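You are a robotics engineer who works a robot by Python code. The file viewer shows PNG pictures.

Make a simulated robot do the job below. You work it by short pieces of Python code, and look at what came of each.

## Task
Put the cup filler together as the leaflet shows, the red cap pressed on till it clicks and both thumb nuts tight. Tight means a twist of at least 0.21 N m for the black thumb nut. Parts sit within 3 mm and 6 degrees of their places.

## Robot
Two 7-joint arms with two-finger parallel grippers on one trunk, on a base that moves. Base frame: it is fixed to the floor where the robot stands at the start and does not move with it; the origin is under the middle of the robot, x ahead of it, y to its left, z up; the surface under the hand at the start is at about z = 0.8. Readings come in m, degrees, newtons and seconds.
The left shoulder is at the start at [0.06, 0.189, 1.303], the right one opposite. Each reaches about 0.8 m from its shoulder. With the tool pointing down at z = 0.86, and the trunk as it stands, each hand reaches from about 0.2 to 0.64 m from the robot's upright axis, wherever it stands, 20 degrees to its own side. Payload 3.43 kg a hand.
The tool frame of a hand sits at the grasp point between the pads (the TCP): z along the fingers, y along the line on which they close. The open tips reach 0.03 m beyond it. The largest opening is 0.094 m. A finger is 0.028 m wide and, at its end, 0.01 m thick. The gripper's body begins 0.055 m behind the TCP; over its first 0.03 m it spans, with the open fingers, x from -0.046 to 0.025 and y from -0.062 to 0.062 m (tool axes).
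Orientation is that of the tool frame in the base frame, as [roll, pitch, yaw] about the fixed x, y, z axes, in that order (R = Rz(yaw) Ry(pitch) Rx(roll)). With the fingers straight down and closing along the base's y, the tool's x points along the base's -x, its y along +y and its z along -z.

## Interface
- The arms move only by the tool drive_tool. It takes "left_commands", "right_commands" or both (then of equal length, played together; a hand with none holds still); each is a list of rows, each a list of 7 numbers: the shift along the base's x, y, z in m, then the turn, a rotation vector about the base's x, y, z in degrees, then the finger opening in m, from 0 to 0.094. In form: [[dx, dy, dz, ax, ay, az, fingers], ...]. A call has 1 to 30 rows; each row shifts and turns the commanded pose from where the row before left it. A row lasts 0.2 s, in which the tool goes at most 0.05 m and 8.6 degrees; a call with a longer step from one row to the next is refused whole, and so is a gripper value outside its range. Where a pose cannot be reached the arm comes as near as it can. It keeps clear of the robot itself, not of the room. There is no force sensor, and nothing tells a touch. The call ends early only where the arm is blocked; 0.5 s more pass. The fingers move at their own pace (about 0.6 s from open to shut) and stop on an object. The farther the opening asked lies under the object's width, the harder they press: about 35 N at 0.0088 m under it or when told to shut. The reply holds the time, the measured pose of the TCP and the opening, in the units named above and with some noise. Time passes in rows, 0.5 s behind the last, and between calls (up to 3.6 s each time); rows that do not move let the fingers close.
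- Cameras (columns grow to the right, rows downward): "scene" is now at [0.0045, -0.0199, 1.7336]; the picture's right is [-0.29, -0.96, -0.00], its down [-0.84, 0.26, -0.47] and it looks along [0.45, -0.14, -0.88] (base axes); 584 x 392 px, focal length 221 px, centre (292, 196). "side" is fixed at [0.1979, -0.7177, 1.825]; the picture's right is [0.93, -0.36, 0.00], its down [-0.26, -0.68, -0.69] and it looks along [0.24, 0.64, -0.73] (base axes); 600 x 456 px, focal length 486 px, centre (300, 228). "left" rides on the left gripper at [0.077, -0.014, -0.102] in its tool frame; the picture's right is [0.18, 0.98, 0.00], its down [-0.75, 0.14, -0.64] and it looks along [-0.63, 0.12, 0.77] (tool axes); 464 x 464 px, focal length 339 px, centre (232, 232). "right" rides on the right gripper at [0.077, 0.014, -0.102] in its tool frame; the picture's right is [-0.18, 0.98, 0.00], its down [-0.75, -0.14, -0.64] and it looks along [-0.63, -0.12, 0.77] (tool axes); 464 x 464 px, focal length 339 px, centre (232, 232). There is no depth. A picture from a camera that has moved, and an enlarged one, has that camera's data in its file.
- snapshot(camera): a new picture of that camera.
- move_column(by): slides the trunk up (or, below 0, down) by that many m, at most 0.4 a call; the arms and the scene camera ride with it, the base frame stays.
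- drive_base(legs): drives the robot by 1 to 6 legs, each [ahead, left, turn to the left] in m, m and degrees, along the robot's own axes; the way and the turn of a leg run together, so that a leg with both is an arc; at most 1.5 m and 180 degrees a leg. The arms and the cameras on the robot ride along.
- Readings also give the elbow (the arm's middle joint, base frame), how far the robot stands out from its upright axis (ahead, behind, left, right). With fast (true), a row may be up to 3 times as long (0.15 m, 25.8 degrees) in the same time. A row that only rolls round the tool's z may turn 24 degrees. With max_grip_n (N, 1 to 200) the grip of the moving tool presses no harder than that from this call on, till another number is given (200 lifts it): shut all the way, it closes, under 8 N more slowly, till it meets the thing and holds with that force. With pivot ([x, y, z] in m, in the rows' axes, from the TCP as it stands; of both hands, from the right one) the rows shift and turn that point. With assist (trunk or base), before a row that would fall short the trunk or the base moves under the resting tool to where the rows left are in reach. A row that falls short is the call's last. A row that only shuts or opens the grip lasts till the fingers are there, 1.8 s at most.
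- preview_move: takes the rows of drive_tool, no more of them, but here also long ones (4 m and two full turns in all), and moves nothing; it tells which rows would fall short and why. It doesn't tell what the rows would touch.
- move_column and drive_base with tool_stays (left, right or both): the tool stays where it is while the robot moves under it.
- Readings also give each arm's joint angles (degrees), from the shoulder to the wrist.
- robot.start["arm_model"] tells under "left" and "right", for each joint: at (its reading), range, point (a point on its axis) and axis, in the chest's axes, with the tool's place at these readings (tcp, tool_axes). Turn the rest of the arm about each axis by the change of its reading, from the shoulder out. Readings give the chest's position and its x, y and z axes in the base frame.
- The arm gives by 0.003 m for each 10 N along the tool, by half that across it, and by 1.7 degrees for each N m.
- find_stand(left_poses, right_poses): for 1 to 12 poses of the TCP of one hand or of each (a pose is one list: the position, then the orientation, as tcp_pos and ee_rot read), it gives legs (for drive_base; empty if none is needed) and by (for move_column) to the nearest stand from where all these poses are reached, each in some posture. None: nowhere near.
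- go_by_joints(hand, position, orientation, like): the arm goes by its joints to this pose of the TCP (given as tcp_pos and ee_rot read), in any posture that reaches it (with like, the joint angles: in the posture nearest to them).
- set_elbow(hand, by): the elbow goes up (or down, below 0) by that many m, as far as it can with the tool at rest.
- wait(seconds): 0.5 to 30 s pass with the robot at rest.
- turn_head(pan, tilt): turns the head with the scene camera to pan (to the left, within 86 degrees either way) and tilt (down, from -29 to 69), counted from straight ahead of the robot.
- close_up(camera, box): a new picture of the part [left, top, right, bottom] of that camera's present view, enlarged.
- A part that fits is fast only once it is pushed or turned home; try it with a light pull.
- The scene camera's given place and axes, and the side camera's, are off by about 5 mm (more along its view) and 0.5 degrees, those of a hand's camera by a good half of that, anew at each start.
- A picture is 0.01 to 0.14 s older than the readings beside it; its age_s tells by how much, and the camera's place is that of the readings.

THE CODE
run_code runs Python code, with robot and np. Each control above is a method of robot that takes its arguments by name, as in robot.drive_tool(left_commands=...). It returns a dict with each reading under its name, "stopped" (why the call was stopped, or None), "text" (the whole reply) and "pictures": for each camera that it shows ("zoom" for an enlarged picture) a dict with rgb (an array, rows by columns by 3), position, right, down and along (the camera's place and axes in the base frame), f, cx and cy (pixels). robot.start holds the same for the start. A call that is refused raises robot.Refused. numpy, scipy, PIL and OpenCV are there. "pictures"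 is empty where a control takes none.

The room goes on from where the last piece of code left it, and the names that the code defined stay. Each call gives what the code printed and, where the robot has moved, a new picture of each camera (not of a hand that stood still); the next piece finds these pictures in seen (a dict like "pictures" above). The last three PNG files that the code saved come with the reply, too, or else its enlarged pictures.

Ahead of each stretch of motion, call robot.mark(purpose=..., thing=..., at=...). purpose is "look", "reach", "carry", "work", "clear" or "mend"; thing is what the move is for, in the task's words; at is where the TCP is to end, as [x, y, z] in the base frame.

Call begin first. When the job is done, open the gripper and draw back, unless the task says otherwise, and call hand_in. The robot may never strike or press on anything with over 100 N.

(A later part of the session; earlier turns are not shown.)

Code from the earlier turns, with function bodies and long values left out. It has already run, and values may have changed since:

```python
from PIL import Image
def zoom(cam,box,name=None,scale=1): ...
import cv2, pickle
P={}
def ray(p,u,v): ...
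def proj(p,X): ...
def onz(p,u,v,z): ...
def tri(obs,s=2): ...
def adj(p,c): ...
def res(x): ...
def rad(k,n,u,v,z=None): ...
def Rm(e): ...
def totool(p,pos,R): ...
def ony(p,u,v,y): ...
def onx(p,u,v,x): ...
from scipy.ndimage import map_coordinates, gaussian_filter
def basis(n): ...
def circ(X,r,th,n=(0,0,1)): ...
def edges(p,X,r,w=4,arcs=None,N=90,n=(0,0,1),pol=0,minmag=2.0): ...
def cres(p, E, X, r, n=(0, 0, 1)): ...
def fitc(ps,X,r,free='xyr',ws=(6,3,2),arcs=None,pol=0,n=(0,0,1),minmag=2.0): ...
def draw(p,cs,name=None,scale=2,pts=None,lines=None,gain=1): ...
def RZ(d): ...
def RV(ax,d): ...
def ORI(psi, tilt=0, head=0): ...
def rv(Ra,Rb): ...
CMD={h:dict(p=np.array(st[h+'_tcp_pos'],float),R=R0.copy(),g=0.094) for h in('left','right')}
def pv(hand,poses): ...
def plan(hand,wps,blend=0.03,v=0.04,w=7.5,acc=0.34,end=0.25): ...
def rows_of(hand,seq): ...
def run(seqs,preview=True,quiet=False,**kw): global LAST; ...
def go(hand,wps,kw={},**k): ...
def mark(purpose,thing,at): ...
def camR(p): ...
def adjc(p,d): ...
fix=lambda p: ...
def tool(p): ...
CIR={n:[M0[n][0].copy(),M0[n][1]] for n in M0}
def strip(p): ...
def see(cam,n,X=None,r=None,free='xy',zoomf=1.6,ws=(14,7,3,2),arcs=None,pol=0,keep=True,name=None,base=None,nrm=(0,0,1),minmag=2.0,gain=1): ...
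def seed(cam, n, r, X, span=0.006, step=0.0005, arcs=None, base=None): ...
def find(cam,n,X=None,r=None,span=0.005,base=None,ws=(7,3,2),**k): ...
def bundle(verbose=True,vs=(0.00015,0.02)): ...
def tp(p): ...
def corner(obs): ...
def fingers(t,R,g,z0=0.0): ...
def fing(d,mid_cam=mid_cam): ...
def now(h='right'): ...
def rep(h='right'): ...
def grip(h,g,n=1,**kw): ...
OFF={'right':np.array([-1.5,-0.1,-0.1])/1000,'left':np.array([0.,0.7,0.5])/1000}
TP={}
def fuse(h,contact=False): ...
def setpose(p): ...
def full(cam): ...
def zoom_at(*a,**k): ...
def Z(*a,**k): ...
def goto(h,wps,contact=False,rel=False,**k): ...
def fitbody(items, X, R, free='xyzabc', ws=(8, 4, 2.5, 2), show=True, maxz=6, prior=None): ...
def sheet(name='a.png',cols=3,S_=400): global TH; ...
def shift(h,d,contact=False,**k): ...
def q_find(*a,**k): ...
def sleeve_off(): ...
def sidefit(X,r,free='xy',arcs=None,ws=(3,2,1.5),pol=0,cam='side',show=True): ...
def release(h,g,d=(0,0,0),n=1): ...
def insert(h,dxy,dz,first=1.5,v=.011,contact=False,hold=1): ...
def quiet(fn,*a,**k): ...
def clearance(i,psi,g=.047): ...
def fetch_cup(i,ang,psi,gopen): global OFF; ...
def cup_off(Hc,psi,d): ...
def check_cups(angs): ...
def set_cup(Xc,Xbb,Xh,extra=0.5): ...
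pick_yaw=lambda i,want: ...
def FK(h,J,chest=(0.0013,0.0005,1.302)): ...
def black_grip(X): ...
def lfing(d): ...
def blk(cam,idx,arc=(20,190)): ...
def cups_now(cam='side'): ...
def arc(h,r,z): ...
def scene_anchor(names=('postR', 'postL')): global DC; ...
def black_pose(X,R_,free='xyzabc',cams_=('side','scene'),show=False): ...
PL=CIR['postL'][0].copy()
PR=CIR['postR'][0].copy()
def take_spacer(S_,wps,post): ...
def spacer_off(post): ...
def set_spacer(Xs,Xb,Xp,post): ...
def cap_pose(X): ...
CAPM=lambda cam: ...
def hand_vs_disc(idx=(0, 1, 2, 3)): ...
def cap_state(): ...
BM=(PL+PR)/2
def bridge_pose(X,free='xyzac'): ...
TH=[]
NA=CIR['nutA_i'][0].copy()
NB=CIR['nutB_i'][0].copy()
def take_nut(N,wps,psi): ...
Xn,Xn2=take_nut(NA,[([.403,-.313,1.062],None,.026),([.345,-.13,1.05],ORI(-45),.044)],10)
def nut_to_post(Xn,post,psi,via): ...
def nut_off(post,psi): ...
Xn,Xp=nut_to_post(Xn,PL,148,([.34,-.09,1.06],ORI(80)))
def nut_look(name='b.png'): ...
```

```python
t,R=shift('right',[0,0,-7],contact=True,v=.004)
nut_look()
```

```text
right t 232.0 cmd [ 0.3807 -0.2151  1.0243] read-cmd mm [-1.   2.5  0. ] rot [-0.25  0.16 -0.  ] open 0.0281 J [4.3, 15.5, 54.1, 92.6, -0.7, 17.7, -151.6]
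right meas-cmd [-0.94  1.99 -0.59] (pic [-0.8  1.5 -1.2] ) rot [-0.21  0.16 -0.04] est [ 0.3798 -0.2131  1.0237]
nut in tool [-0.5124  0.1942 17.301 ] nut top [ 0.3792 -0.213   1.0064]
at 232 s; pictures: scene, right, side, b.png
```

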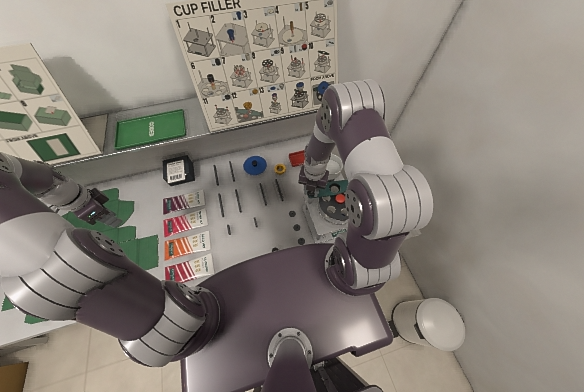

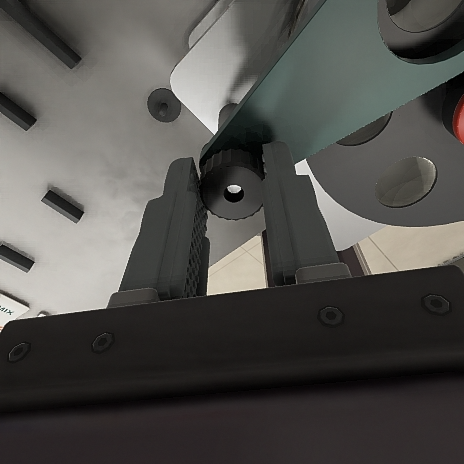

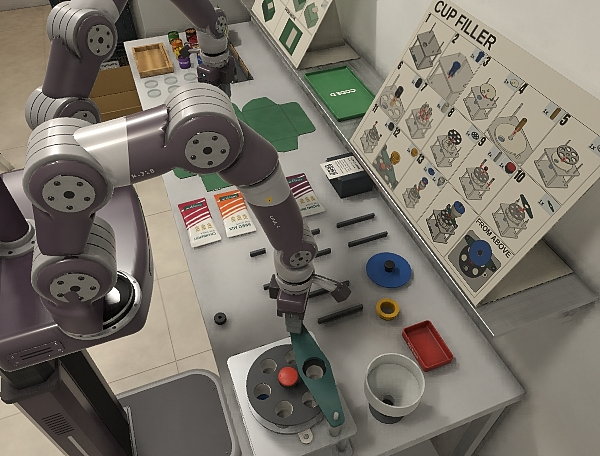

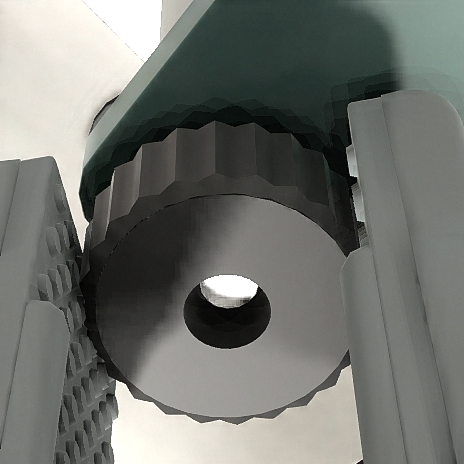

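```python
t,R=shift('right',[0,0,-4],contact=True,v=.004)
nut_look()
```

```text
right t 232.9 cmd [ 0.3807 -0.2151  1.0203] read-cmd mm [-0.9  1.1  2.5] rot [-0.22  0.02 -0.  ] open 0.0281 J [4.4, 15.7, 54.2, 92.4, -0.4, 17.5, -152.0]
right meas-cmd [-1.13  1.95  2.3 ] (pic [-1.3  2.8  2.1] ) rot [-0.13 -0.02 -0.04] est [ 0.3796 -0.2131  1.0226]
nut in tool [-0.4608  0.1818 17.6261] nut top [ 0.3791 -0.2131  1.005 ]
at 233 s; pictures: scene, side, b.png
```

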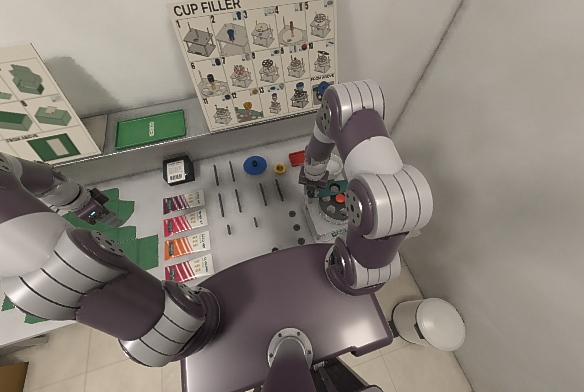

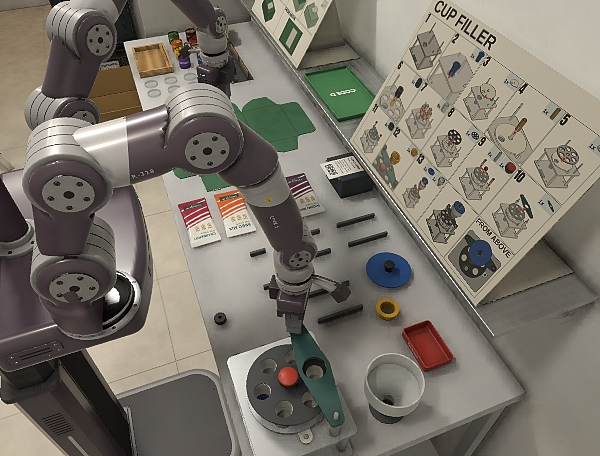

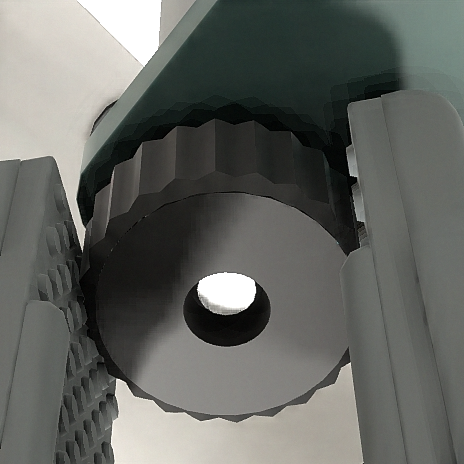

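```python
def turn(deg,step=20,**kw):
    c=CMD['right'];n=int(np.ceil(abs(deg)/step));w=np.ones(n+1);w[0]=w[-1]=.5;a=np.cumsum(w)/w.sum()*deg
    run({'right':[(c['p'].copy(),RZ(-x)@c['R'],c['g']) for x in a]},**kw);return fuse('right',True)
t,R=turn(140,max_grip_n=20)
nut_look()
```

```text
right t 235.1 cmd [ 0.3807 -0.2151  1.0203] read-cmd mm [-3.2  2.3  1.4] rot [-0.11  0.09 -0.1 ] open 0.028 J [4.4, 14.8, 55.7, 91.4, -0.3, 18.1, -11.9]
right meas-cmd [-3.18  2.28  1.91] (pic [-3.1  2.3  2.4] ) rot [-0.1   0.11 -0.18] est [ 0.3775 -0.2128  1.0222]
nut in tool [-0.4411  0.1542 17.5397] nut top [ 0.3779 -0.2126  1.0047]
at 235 s; pictures: scene, right, side, b.png
```

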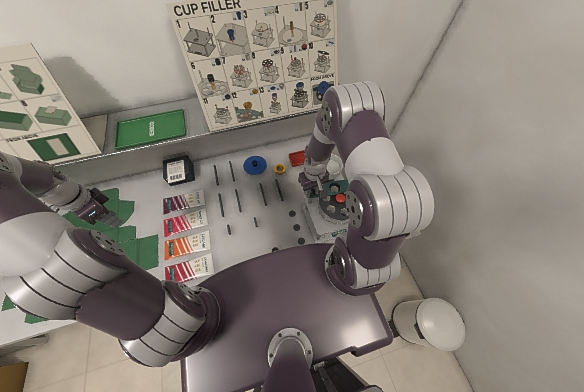

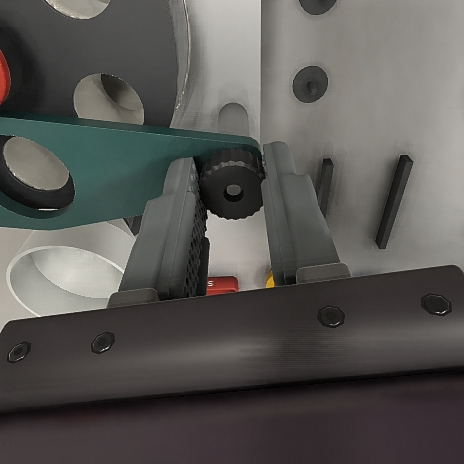

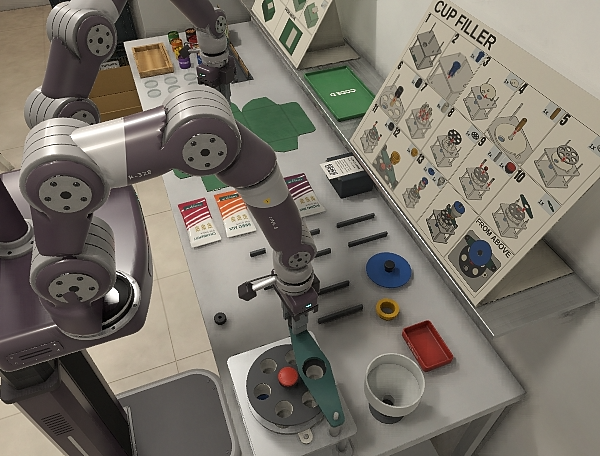

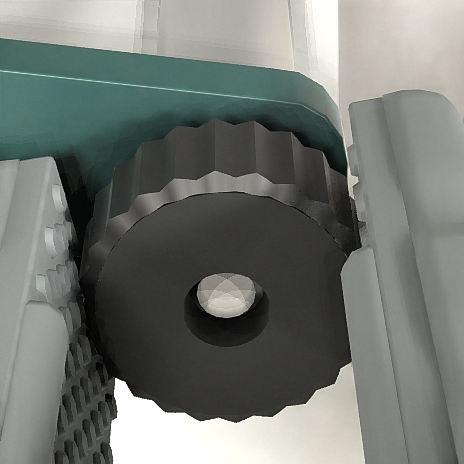

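```python
t,R=turn(175,step=22)
nut_look()
Z('side',[270,305,320,343],'t','c.png',1)
```

```text
right t 237.2 cmd [ 0.3807 -0.2151  1.0203] read-cmd mm [-0.7  2.4  1.5] rot [-0.07 -0.12  0.1 ] open 0.028 J [4.4, 15.7, 54.4, 92.4, 0.3, 17.5, 162.3]
right meas-cmd [-0.47  2.57  1.65] (pic [-0.2  2.8  1.8] ) rot [-0.01 -0.02  0.06] est [ 0.3803 -0.2125  1.0219]
nut in tool [-0.6062  0.1398 17.7247] nut top [ 0.3797 -0.2128  1.0042]
at 237 s; pictures: scene, right, side, b.png, c.png
```

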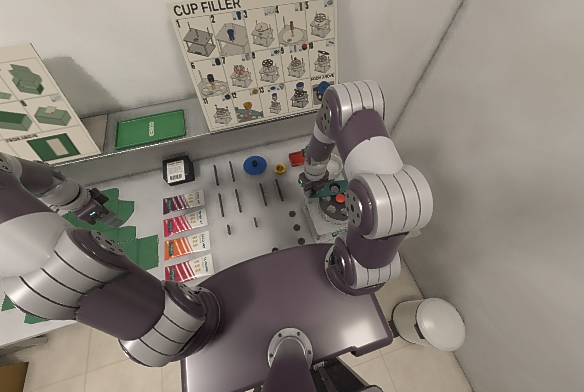

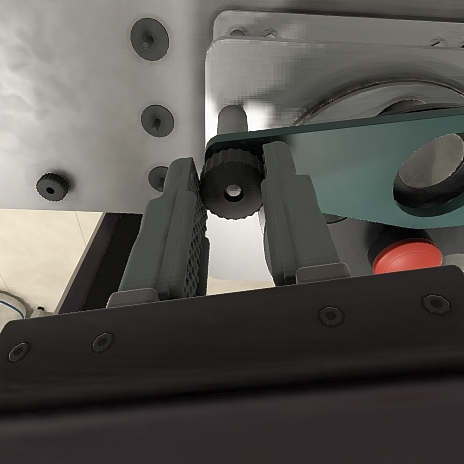

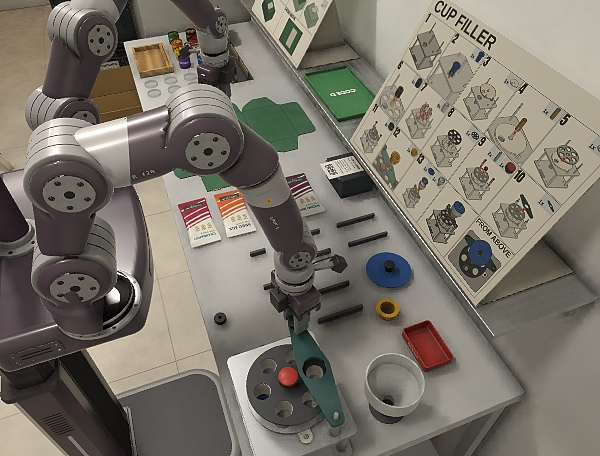

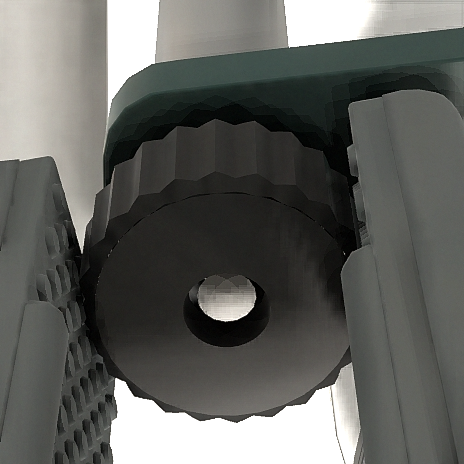

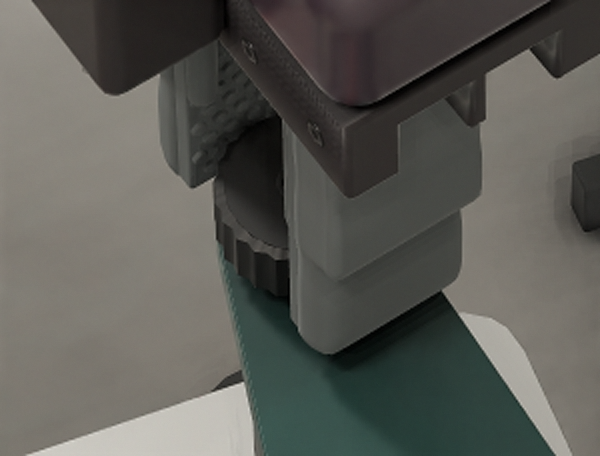

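```python
def post_depth():
    t,R=TP['right'];cd=np.degrees(np.arctan2(R[1,0],R[0,0]))
    Xn,_=quiet(find,'right','t',t+R@[-.0003,0,.016],.00437,free='xyz',span=.003,keep=False)
    p=fix(zoom_at('right',Xn,.008,fix));best=None
    for d in np.arange(-.002,.006,.0005):
        X,_,Es,q=fitc([p],Xn-[0,0,d],.00285,'z',ws=(3,2),arcs=[(cd+110,cd+250)],pol=-1,minmag=4)
        if best is None or q[0]>best[1][0]: best=(X,q)
    TH.clear();print('nut in tool',R.T@(Xn-t)*1000,'nut top',Xn,'post top below nut top',round((Xn[2]-best[0][2])*1000,2),best[1]);return Xn
def rewind(deg=315,gopen=.04):
    c=CMD['right'];n=int(np.ceil(deg/23));w=np.ones(n+1);w[0]=w[-1]=.5;a=np.cumsum(w)/w.sum()*deg
    run({'right':[(c['p'].copy(),c['R'],gopen)]+[(c['p'].copy(),RZ(x)@c['R'],gopen) for x in a]},quiet=True)
    run({'right':[(c['p'].copy(),CMD['right']['R'],0.0)]},preview=False,quiet=True);return quiet(fuse,'right',True)
def nut_pic(name):
    Z('right',[180,120,290,230],'t');return np.clip(P['t']['rgb']*1.6,0,255).astype(np.uint8)
post_depth()
rewind();i1=nut_pic('')
t,R=turn(315,step=22.5);post_depth()
Image.fromarray(np.hstack([i1,nut_pic('')])).save('b.png')
```

```text
nut in tool [-0.5637  0.1436 17.6631] nut top [ 0.3798 -0.2128  1.0043] post top below nut top 2.41 (29, 0.32)
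right t 245.6 cmd [ 0.3807 -0.2151  1.0203] read-cmd mm [-0.8  2.1 -0.7] rot [ 0.02 -0.1  -0.2 ] open 0.0292 J [4.5, 15.2, 56.6, 90.7, 0.5, 17.3, 162.3]
right meas-cmd [-1.51  2.22 -1.16] (pic [-2.2  2.4 -1.6] ) rot [ 0.06 -0.05 -0.24] est [ 0.3792 -0.2129  1.0191]
nut in tool [ 0.3504  0.1455 16.2391] nut top [ 0.3796 -0.2129  1.0029] post top below nut top 1.32 (31, 0.31)
at 246 s; pictures: scene, side, b.png
```

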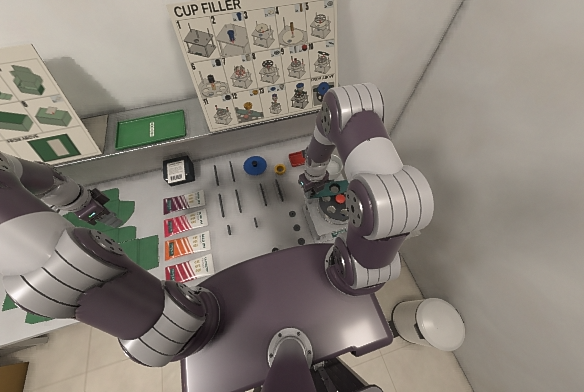

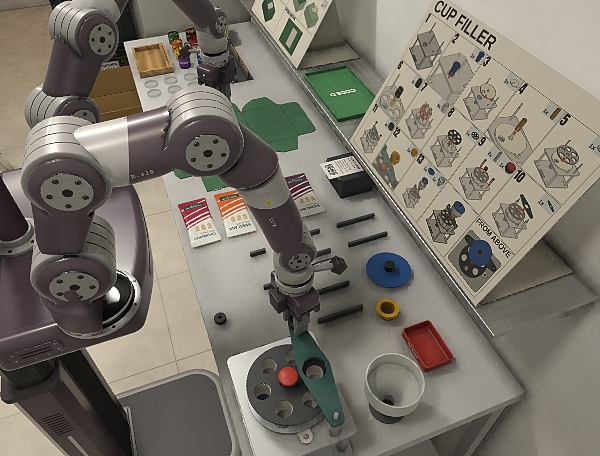

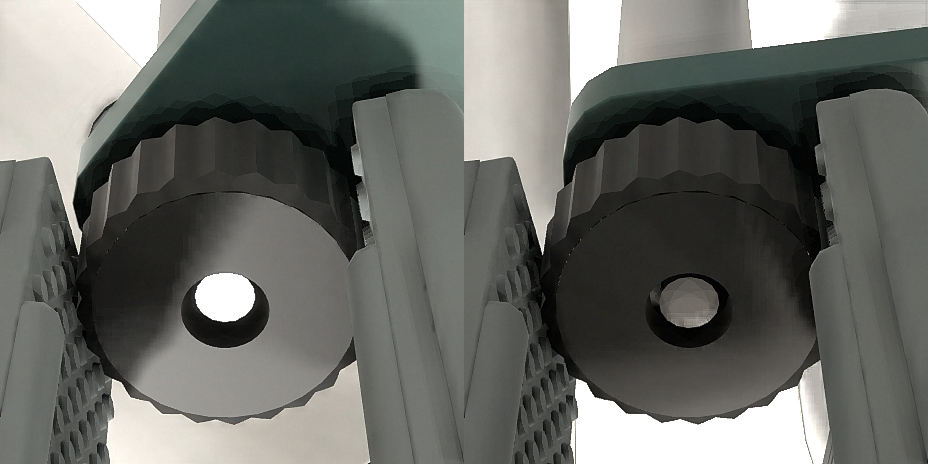

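```python
rewind();i1=nut_pic('')
t,R=turn(315,step=22.5);post_depth()
Image.fromarray(np.hstack([i1,nut_pic('')])).save('b.png')
```

```text
right t 254.0 cmd [ 0.3807 -0.2151  1.0203] read-cmd mm [-2.5  1.9 -0.7] rot [-0.12  0.08 -0.1 ] open 0.0286 J [4.4, 15.1, 57.1, 90.1, 0.0, 17.8, 162.7]
right meas-cmd [-2.97  2.14 -0.48] (pic [-3.4  2.4 -0.3] ) rot [-0.07  0.13 -0.1 ] est [ 0.3778 -0.2129  1.0198]
nut in tool [ 0.7823  0.1567 17.0707] nut top [ 0.3785 -0.2129  1.0028] post top below nut top 0.23 (30, 0.29)
at 254 s; pictures: scene, side, b.png
```

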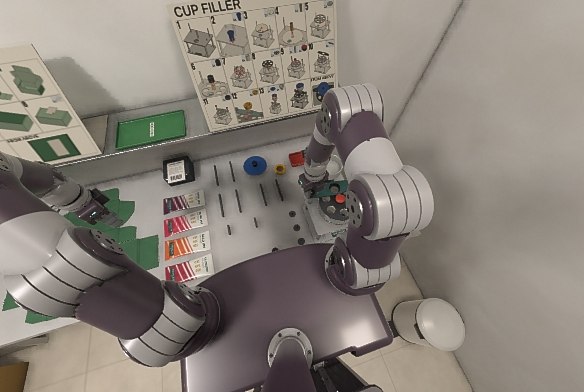

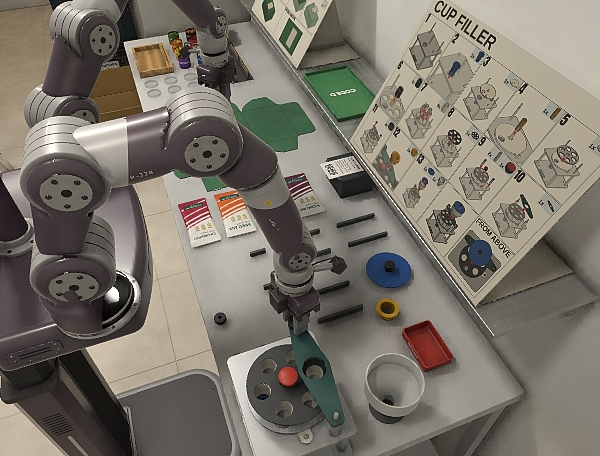

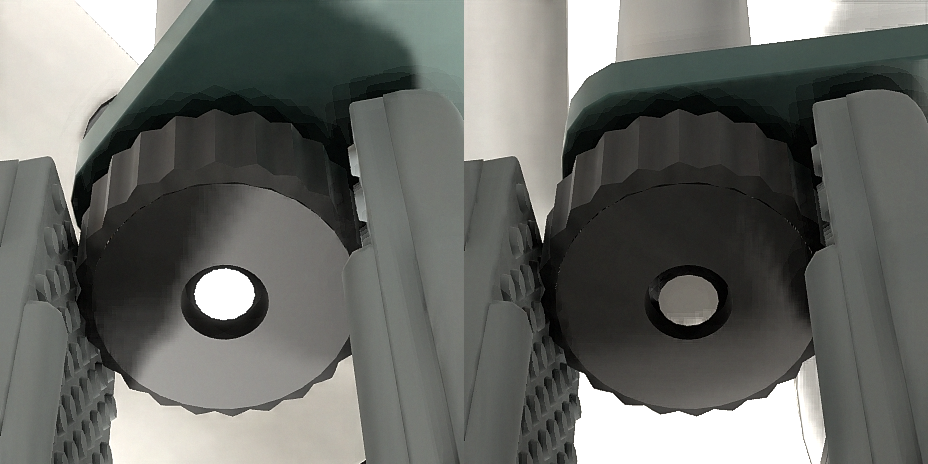

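```python
def yawlag():
    return rv(CMD['right']['R'],TP['right'][1])[2]
rewind();ims=[nut_pic('')];print('lag',yawlag())
for k in range(3):
    t,R=turn(105,step=21);post_depth();ims.append(nut_pic(''));print('lag',round(yawlag(),2))
    if yawlag()>0.35: break
Image.fromarray(np.hstack([cv2.resize(i,(350,350)) for i in ims])).save('b.png')
```

```text
lag -0.03216880276726945
right t 260.4 cmd [ 0.3807 -0.2151  1.0203] read-cmd mm [-0.5  3.3 -1.3] rot [ 0.22  0.2  -0.2 ] open 0.0287 J [4.6, 14.8, 57.3, 90.0, 0.5, 17.9, -47.8]
right meas-cmd [-1.38  3.13 -1.01] (pic [-2.2  3.  -0.7] ) rot [ 0.22  0.14 -0.24] est [ 0.3794 -0.2119  1.0193]
nut in tool [ 0.436   0.1822 17.8637] nut top [ 0.3789 -0.212   1.0014] post top below nut top -0.14 (27, 0.3)
lag -0.24
right t 262.1 cmd [ 0.3807 -0.2151  1.0203] read-cmd mm [-1.5  1.1 -1.4] rot [-0.05  0.09 -0.2 ] open 0.0287 J [4.5, 16.1, 55.5, 91.2, 0.3, 17.4, 57.4]
right meas-cmd [-1.7   1.89 -1.28] (pic [-1.9  2.7 -1.2] ) rot [ 0.01  0.12 -0.22] est [ 0.379  -0.2132  1.019 ]
nut in tool [ 0.4456  0.1358 17.9285] nut top [ 0.3789 -0.2127  1.0011] post top below nut top -0.5 (31, 0.33)
lag -0.22
right t 263.6 cmd [ 0.3807 -0.2151  1.0203] read-cmd mm [-1.3  0.9 -1.7] rot [ 0.15  0.24 -0.  ] open 0.0287 J [4.5, 15.6, 56.3, 90.5, 0.5, 17.7, 162.1]
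right meas-cmd [-2.15  2.32 -1.97] (pic [-3.   3.8 -2.2] ) rot [ 0.15  0.25 -0.11] est [ 0.3786 -0.2128  1.0183]
nut in tool [ 0.4961  0.1466 17.8187] nut top [ 0.379  -0.2127  1.0005] post top below nut top -0.87 (32, 0.3)
lag -0.11
at 264 s; pictures: scene, side, b.png
```

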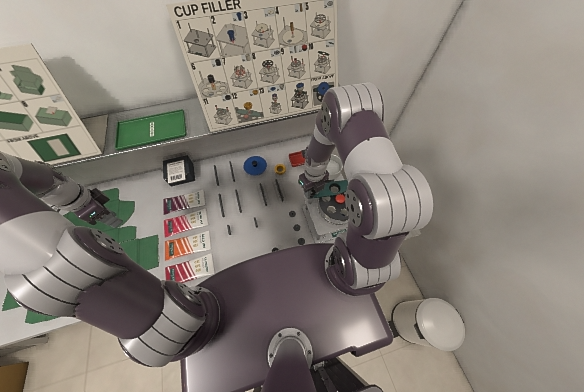

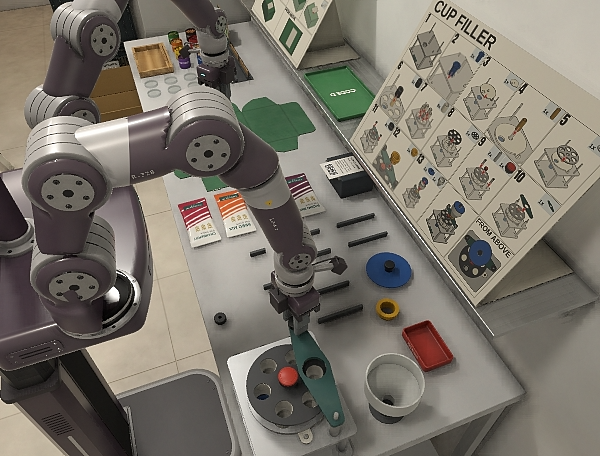

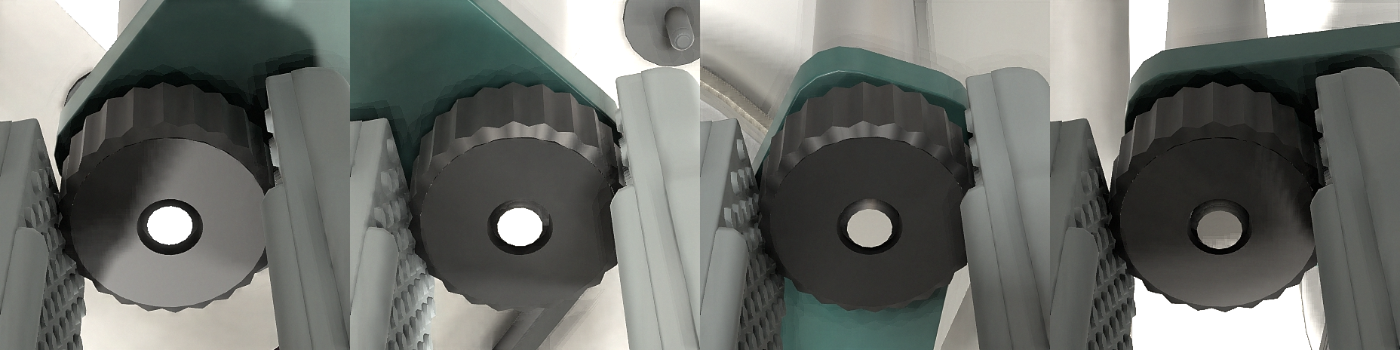

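```python
CMD['right']['p']=CMD['right']['p'].copy()
def rewind(deg=315,gopen=.04,dz=0):
    c=CMD['right'];n=int(np.ceil(deg/23));w=np.ones(n+1);w[0]=w[-1]=.5;a=np.cumsum(w)/w.sum()*deg;p=c['p']+[0,0,dz/1000]
    run({'right':[(p,c['R'],gopen)]+[(p,RZ(x)@c['R'],gopen) for x in a]},quiet=True)
    run({'right':[(p,CMD['right']['R'],0.0)]},preview=False,quiet=True);return quiet(fuse,'right',True)
rewind(dz=-1);ims=[nut_pic('')];print('lag',yawlag())
for k in range(3):
    t,R=turn(105,step=21);post_depth();ims.append(nut_pic(''));print('lag',round(yawlag(),2))
    if yawlag()>0.25: break
Image.fromarray(np.hstack([cv2.resize(i,(350,350)) for i in ims])).save('b.png')
```

```text
lag 0.08895226038218461
right t 270.0 cmd [ 0.3807 -0.2151  1.0193] read-cmd mm [-2.2  1.6 -1.7] rot [-0.07 -0.07 -0.1 ] open 0.0285 J [4.4, 15.6, 56.4, 90.7, 0.3, 17.2, -47.7]
right meas-cmd [-2.23  1.85 -1.42] (pic [-2.2  2.1 -1.1] ) rot [ 0.04 -0.14 -0.12] est [ 0.3785 -0.2132  1.0179]
nut in tool [ 0.3012  0.1546 17.7993] nut top [ 0.3782 -0.2133  1.0001] post top below nut top -1.22 (30, 0.32)
lag -0.12
right t 271.6 cmd [ 0.3807 -0.2151  1.0193] read-cmd mm [-0.6  2.2 -1.6] rot [-0.09  0.18  0.5 ] open 0.0286 J [4.4, 16.6, 55.0, 91.3, -0.4, 17.3, 57.6]
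right meas-cmd [-1.45  1.04 -1.46] (pic [-2.3 -0.1 -1.3] ) rot [-0.11  0.21  0.46] est [ 0.3793 -0.214   1.0178]
nut in tool [-0.6735 -0.2268 20.6133] nut top [ 0.3793 -0.2148  0.9972] post top below nut top -1.46 (26, 0.42)
lag 0.46
at 272 s; pictures: scene, right, side, b.png
```

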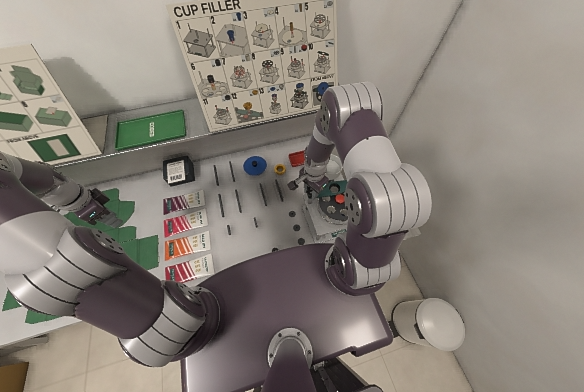

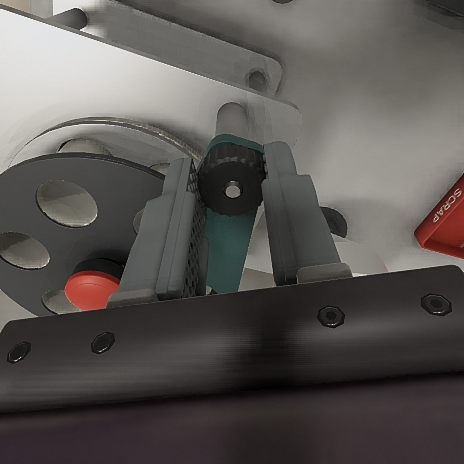

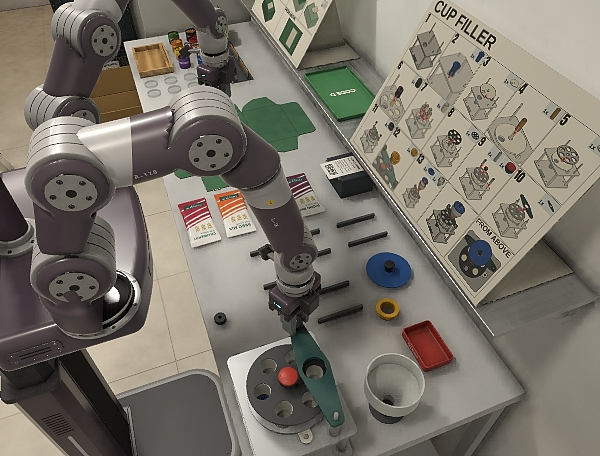

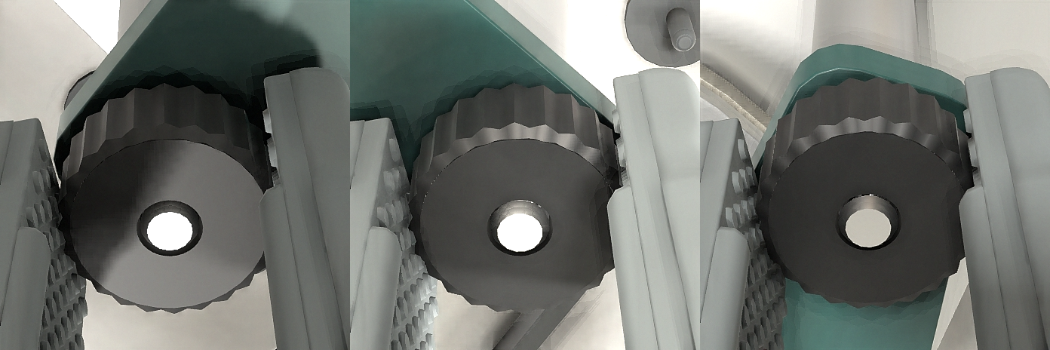

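```python
i1=nut_pic('')
t,R=turn(16,step=8,max_grip_n=28);post_depth();print('lag',round(yawlag(),2))
Image.fromarray(np.hstack([i1,nut_pic('')])).save('b.png')
```

```text
right t 272.5 cmd [ 0.3807 -0.2151  1.0193] read-cmd mm [-0.9  2.3 -1.3] rot [0.06 0.22 0.1 ] open 0.0289 J [4.5, 16.6, 54.9, 91.5, 0.1, 17.1, 73.4]
right meas-cmd [-0.99  2.03 -1.13] (pic [-1.   1.8 -1. ] ) rot [-0.03  0.17  0.05] est [ 0.3797 -0.213   1.0182]
nut in tool [ 1.1465  0.0891 17.9479] nut top [ 0.3795 -0.2119  1.0002] post top below nut top -1.54 (31, 0.29)
lag 0.05
at 272 s; pictures: scene, right, side, b.png
```

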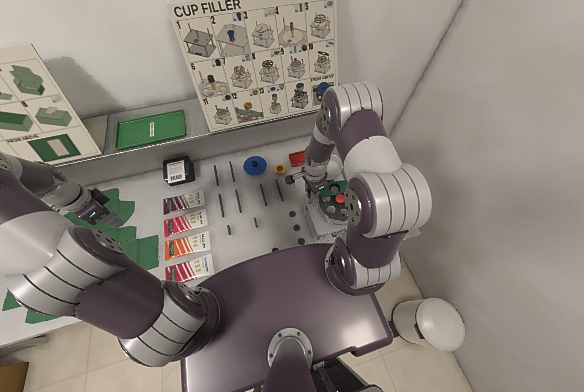

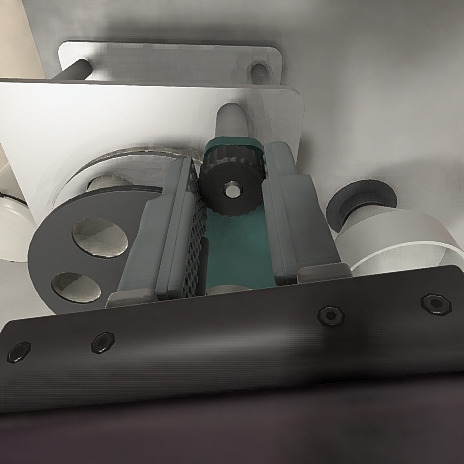

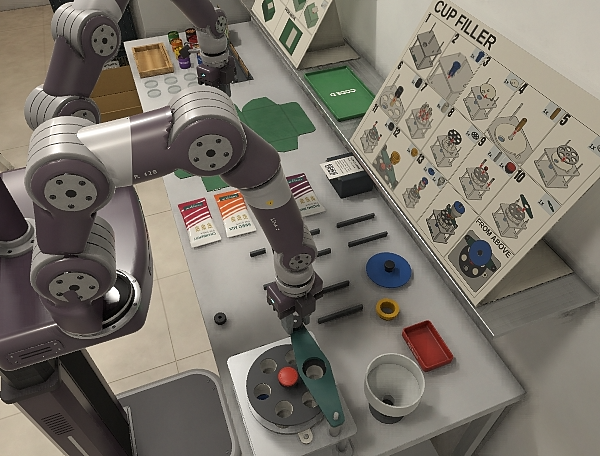

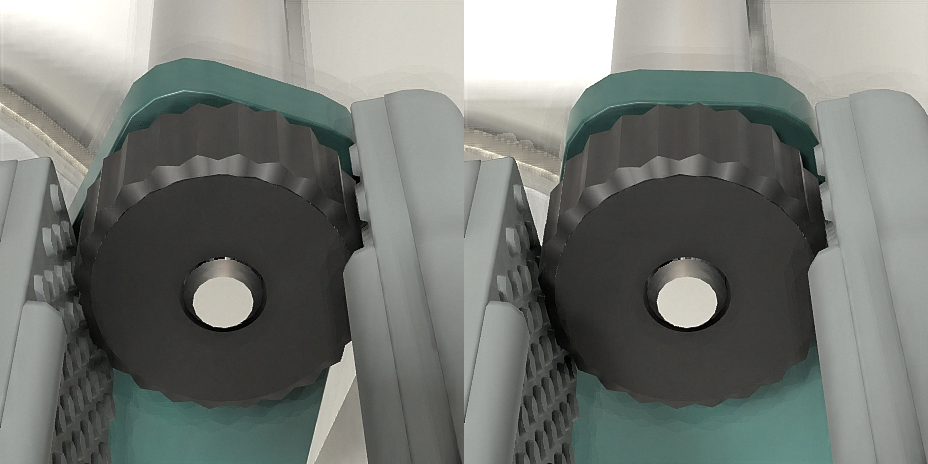

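```python
def knurl(cam='right'):
    # world phase of the knurl (degrees, modulo 15) from the outline of the nut's top
    t,R=TP['right'];cd=np.degrees(np.arctan2(R[1,0],R[0,0]))
    Xn,_=quiet(find,'right','t',t+R@[.0008,0,.018],.00437,free='xy',span=.003,keep=False);TH.clear()
    p=fix(zoom_at('right',Xn,.017,fix));g=gaussian_filter(p['rgb'].astype(float).mean(2),.8)
    th=np.radians(np.arange(cd-45,cd+45,.25));uv=proj(p,circ(Xn-[0,0,.006],.0143,th));v=map_coordinates(g,[uv[:,1]-.5,uv[:,0]-.5],order=1)
    v=v-np.polyval(np.polyfit(th,v,3),th);z=(v*np.exp(-24j*th)).sum()
    return (-np.degrees(np.angle(z))/24)%15,cd
i1=nut_pic('');print(knurl())
t,R=turn(6,step=6);print('lag',round(yawlag(),2),knurl())
Image.fromarray(np.hstack([i1,nut_pic('')])).save('b.png')
```

```text
(np.float64(14.703509811158213), np.float64(102.04682574220132))
right t 273.5 cmd [ 0.3807 -0.2151  1.0193] read-cmd mm [-0.9  3.  -1. ] rot [0.09 0.11 0.4 ] open 0.0281 J [4.5, 16.6, 54.9, 91.6, 0.5, 16.9, 78.7]
right meas-cmd [-1.66  2.79 -1.32] (pic [-2.4  2.6 -1.6] ) rot [0.05 0.03 0.3 ] est [ 0.3791 -0.2123  1.018 ]
lag 0.3 (np.float64(0.3179623528560036), np.float64(96.29577601404944))
at 274 s; pictures: scene, right, side, b.png
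```

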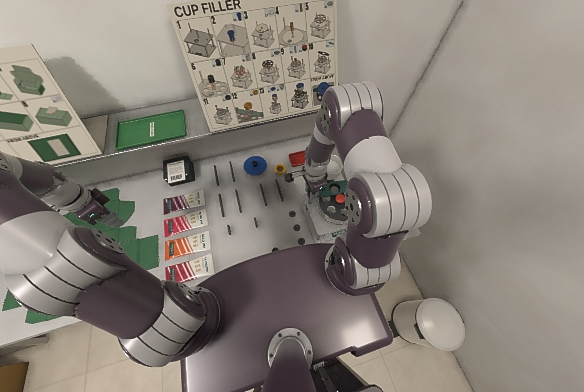

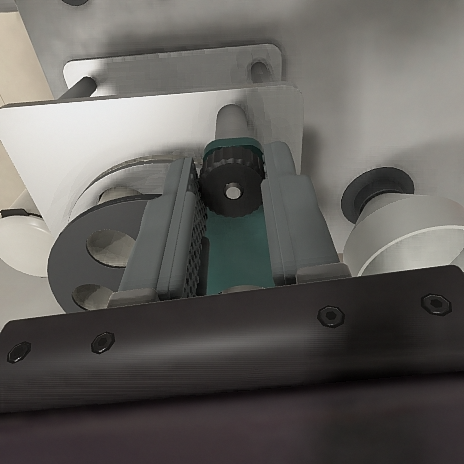

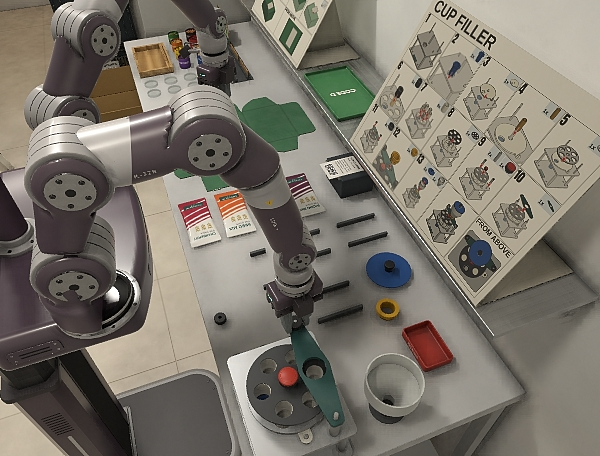

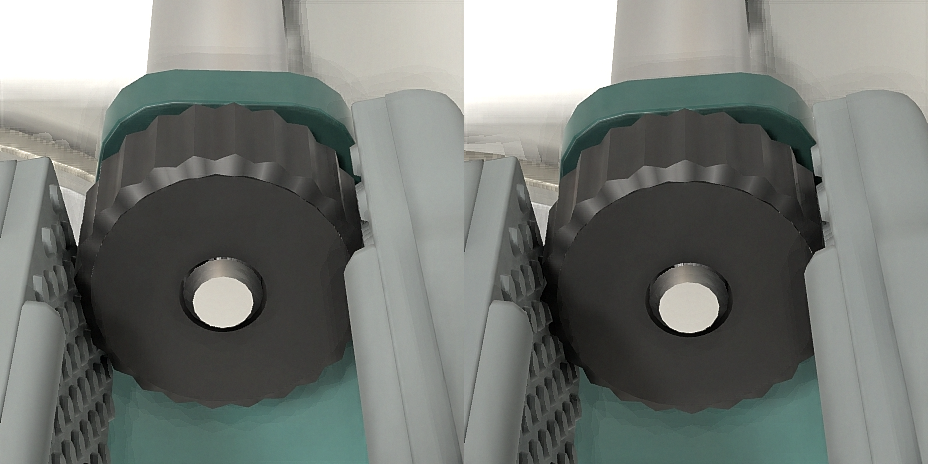

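```python
t,R=turn(21,step=10.5,max_grip_n=45);print('lag',round(yawlag(),2),knurl());post_depth()
Image.fromarray(nut_pic('')).save('b.png')
```

```text
right t 274.4 cmd [ 0.3807 -0.2151  1.0193] read-cmd mm [-0.8  3.4 -1. ] rot [-0.07  0.12  1.1 ] open 0.0285 J [4.3, 15.0, 57.3, 90.0, -0.3, 17.5, 99.8]
right meas-cmd [-0.78  2.55 -1.13] (pic [-0.7  1.7 -1.3] ) rot [-0.1   0.04  1.05] est [ 0.3799 -0.2125  1.0182]
lag 1.05 (np.float64(7.635614949589737), np.float64(76.05137966735258))
nut in tool [-4.564  -0.3085 25.5563] nut top [ 0.3785 -0.2169  0.9926] post top below nut top -2.08 (17, 0.62)
at 274 s; pictures: scene, right, side, b.png
```

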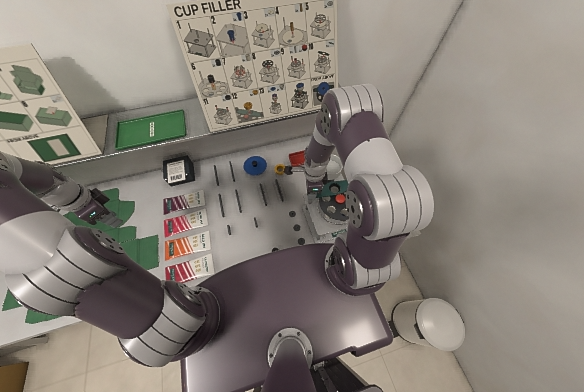

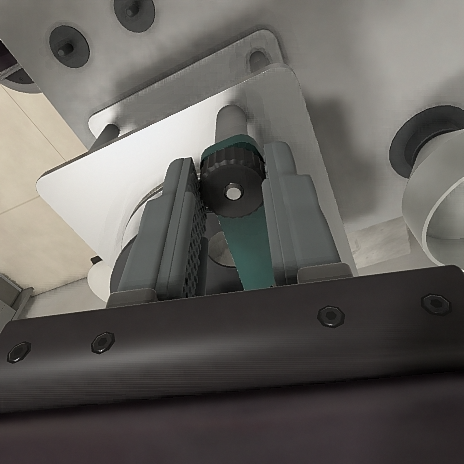

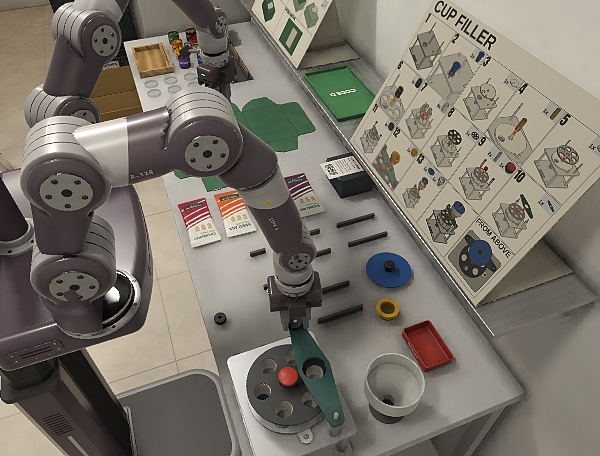

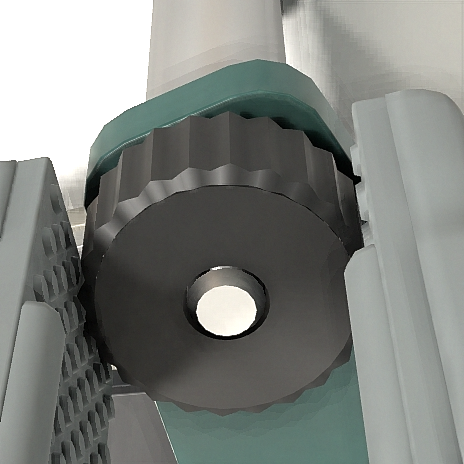

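```python
mark('clear','thumb nut',[.379,-.2125,1.06]);release('right',.042)
Xn,Xn2=take_nut(NB,[([.379,-.2125,1.058],None,.042),([.29,-.08,1.0],ORI(-50),.044)],-20)
print(Xn,Xn2);assert np.linalg.norm(Xn-Xn2)<.0015
TH=[]
Xn,Xp=nut_to_post((Xn+Xn2)/2,PR,130,([.33,-.16,1.075],ORI(40)))
```

```text
right meas-cmd [-2.89  4.22  1.12] (pic [-3.   3.8  0.3] ) rot [ 0.04  0.06 -0.15] est [ 0.2504 -0.0225  0.8612]
t right [ 0.2509 -0.025   0.8152] d 8.74 off [ 0.33 -0.08 -0.96] (90, 0.09) 90
t right [ 0.2505 -0.0247  0.8162] d 8.74 off [-0.1   0.19  0.  ] (90, 0.34) 90
[ 0.2509 -0.025   0.8152] [ 0.2505 -0.0247  0.8162]
right meas-cmd [-2.08  2.7  -0.3 ] (pic [-1.9  2.5 -0.1] ) rot [-0.06  0.12 -0.15] est [ 0.2509 -0.0251  0.8324]
right t 281.3 cmd [ 0.2529 -0.0276  0.8328] read-cmd mm [-0.5  2.7 -0.3] rot [-0.15  0.16 -0.1 ] open 0.0286 J [-40.3, 45.5, 69.9, 70.0, 0.0, -5.2, 60.4]
right t 287.4 cmd [ 0.3798 -0.4134  1.0523] read-cmd mm [-1.9  1.2 -1.7] rot [ 0.22  0.05 -0.1 ] open 0.0286 J [35.4, 35.4, 19.5, 100.4, 0.5, 24.8, -165.6]
right meas-cmd [-2.3   1.49 -1.02] (pic [-2.7  1.8 -0.3] ) rot [ 0.26  0.02 -0.18] est [ 0.3779 -0.4122  1.0514]
t right [ 0.3783 -0.4129  1.0363] d 8.74 off [ 0.46 -1.2   1.87] (90, 0.09) 90
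t right [ 0.38   -0.4126  0.985 ] d 9.9 off [-0.02 -0.02  0.  ] (13, 0.72) 27
nut in tool [ 0.9046  0.1537 15.1271] nut - bridge hole [-1.64   -0.3076 51.2728]
at 287 s; pictures: scene, right, side, a.png, b.png
```

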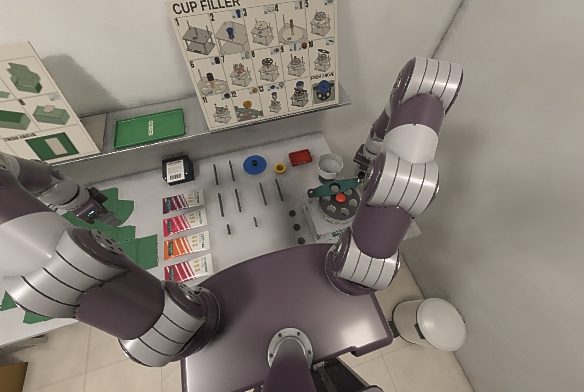

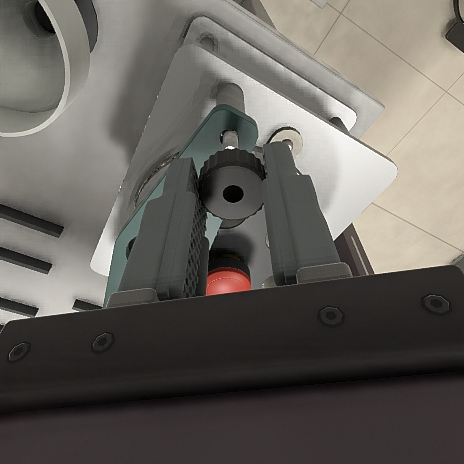

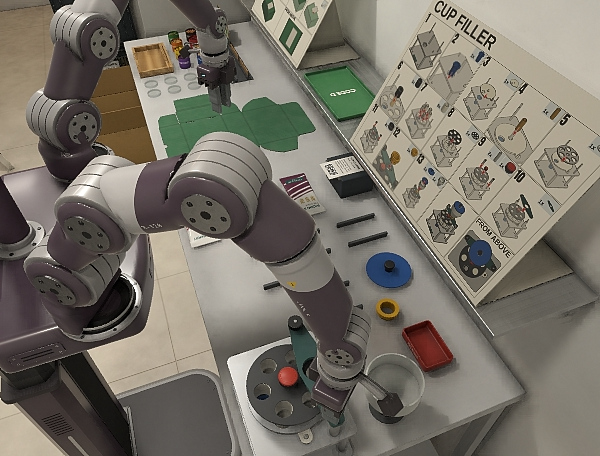

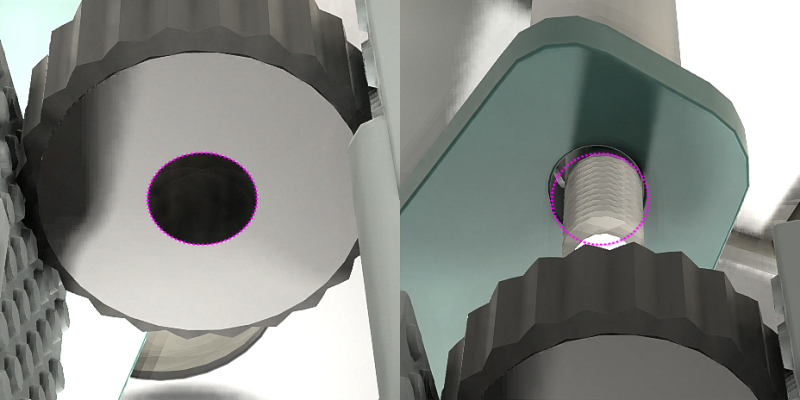

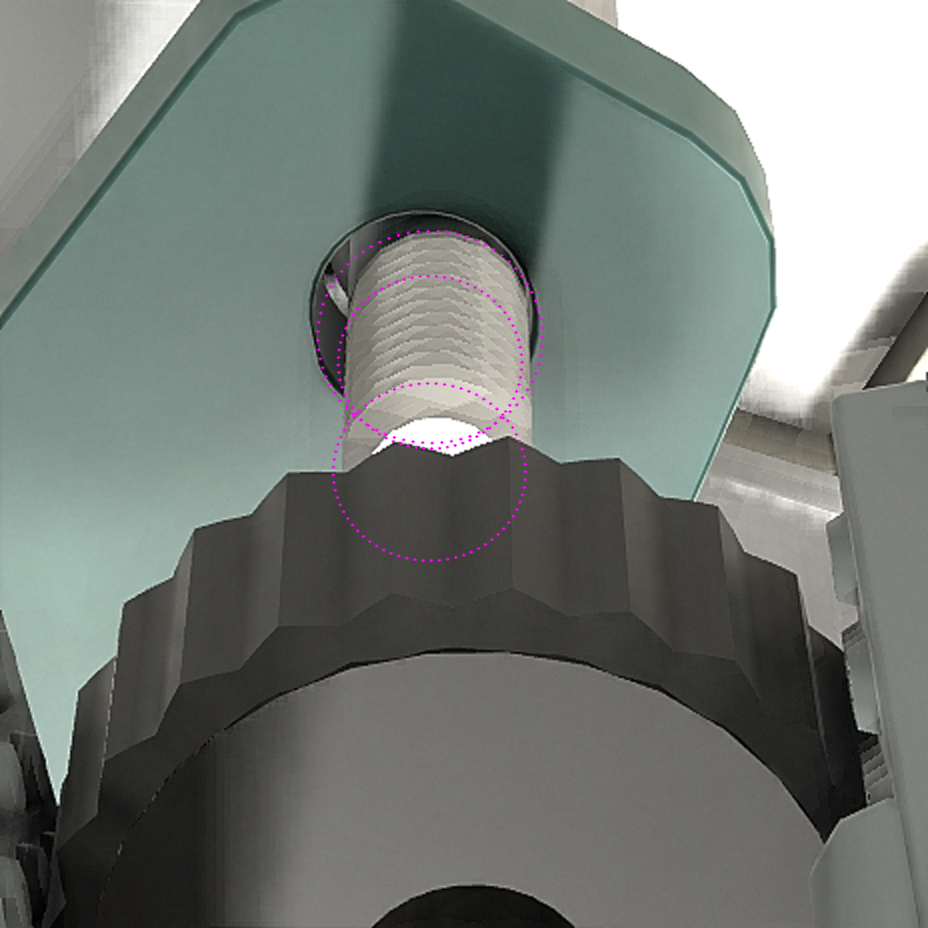

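```python
import inspect
t,R=TP['right']
Xn=nut_look('c.png')
p=fix(zoom_at('right',np.r_[PR[:2],1.003],.016,fix))
draw(p,[(np.array([0.3797,-0.4128,1.0015]),.00285),(np.array([0.3797,-0.4128,0.998]),.004),(np.array([0.3797,-0.4128,0.9875]),.004)],'b.png',gain=1.5)
p2=fix(zoom_at('side',np.r_[PR[:2],1.02],.04,fix))
draw(p2,[(Xn,.0145),(np.array([0.3797,-0.4128,1.0015]),.00285),(np.array([0.3782,-0.4124,0.985]),.00495)],'a.png',gain=1.5)
```

```text
nut in tool [ 0.8803  0.1524 15.1625] nut top [ 0.3783 -0.4129  1.0362]
at 287 s; pictures: c.png, b.png, a.png
```

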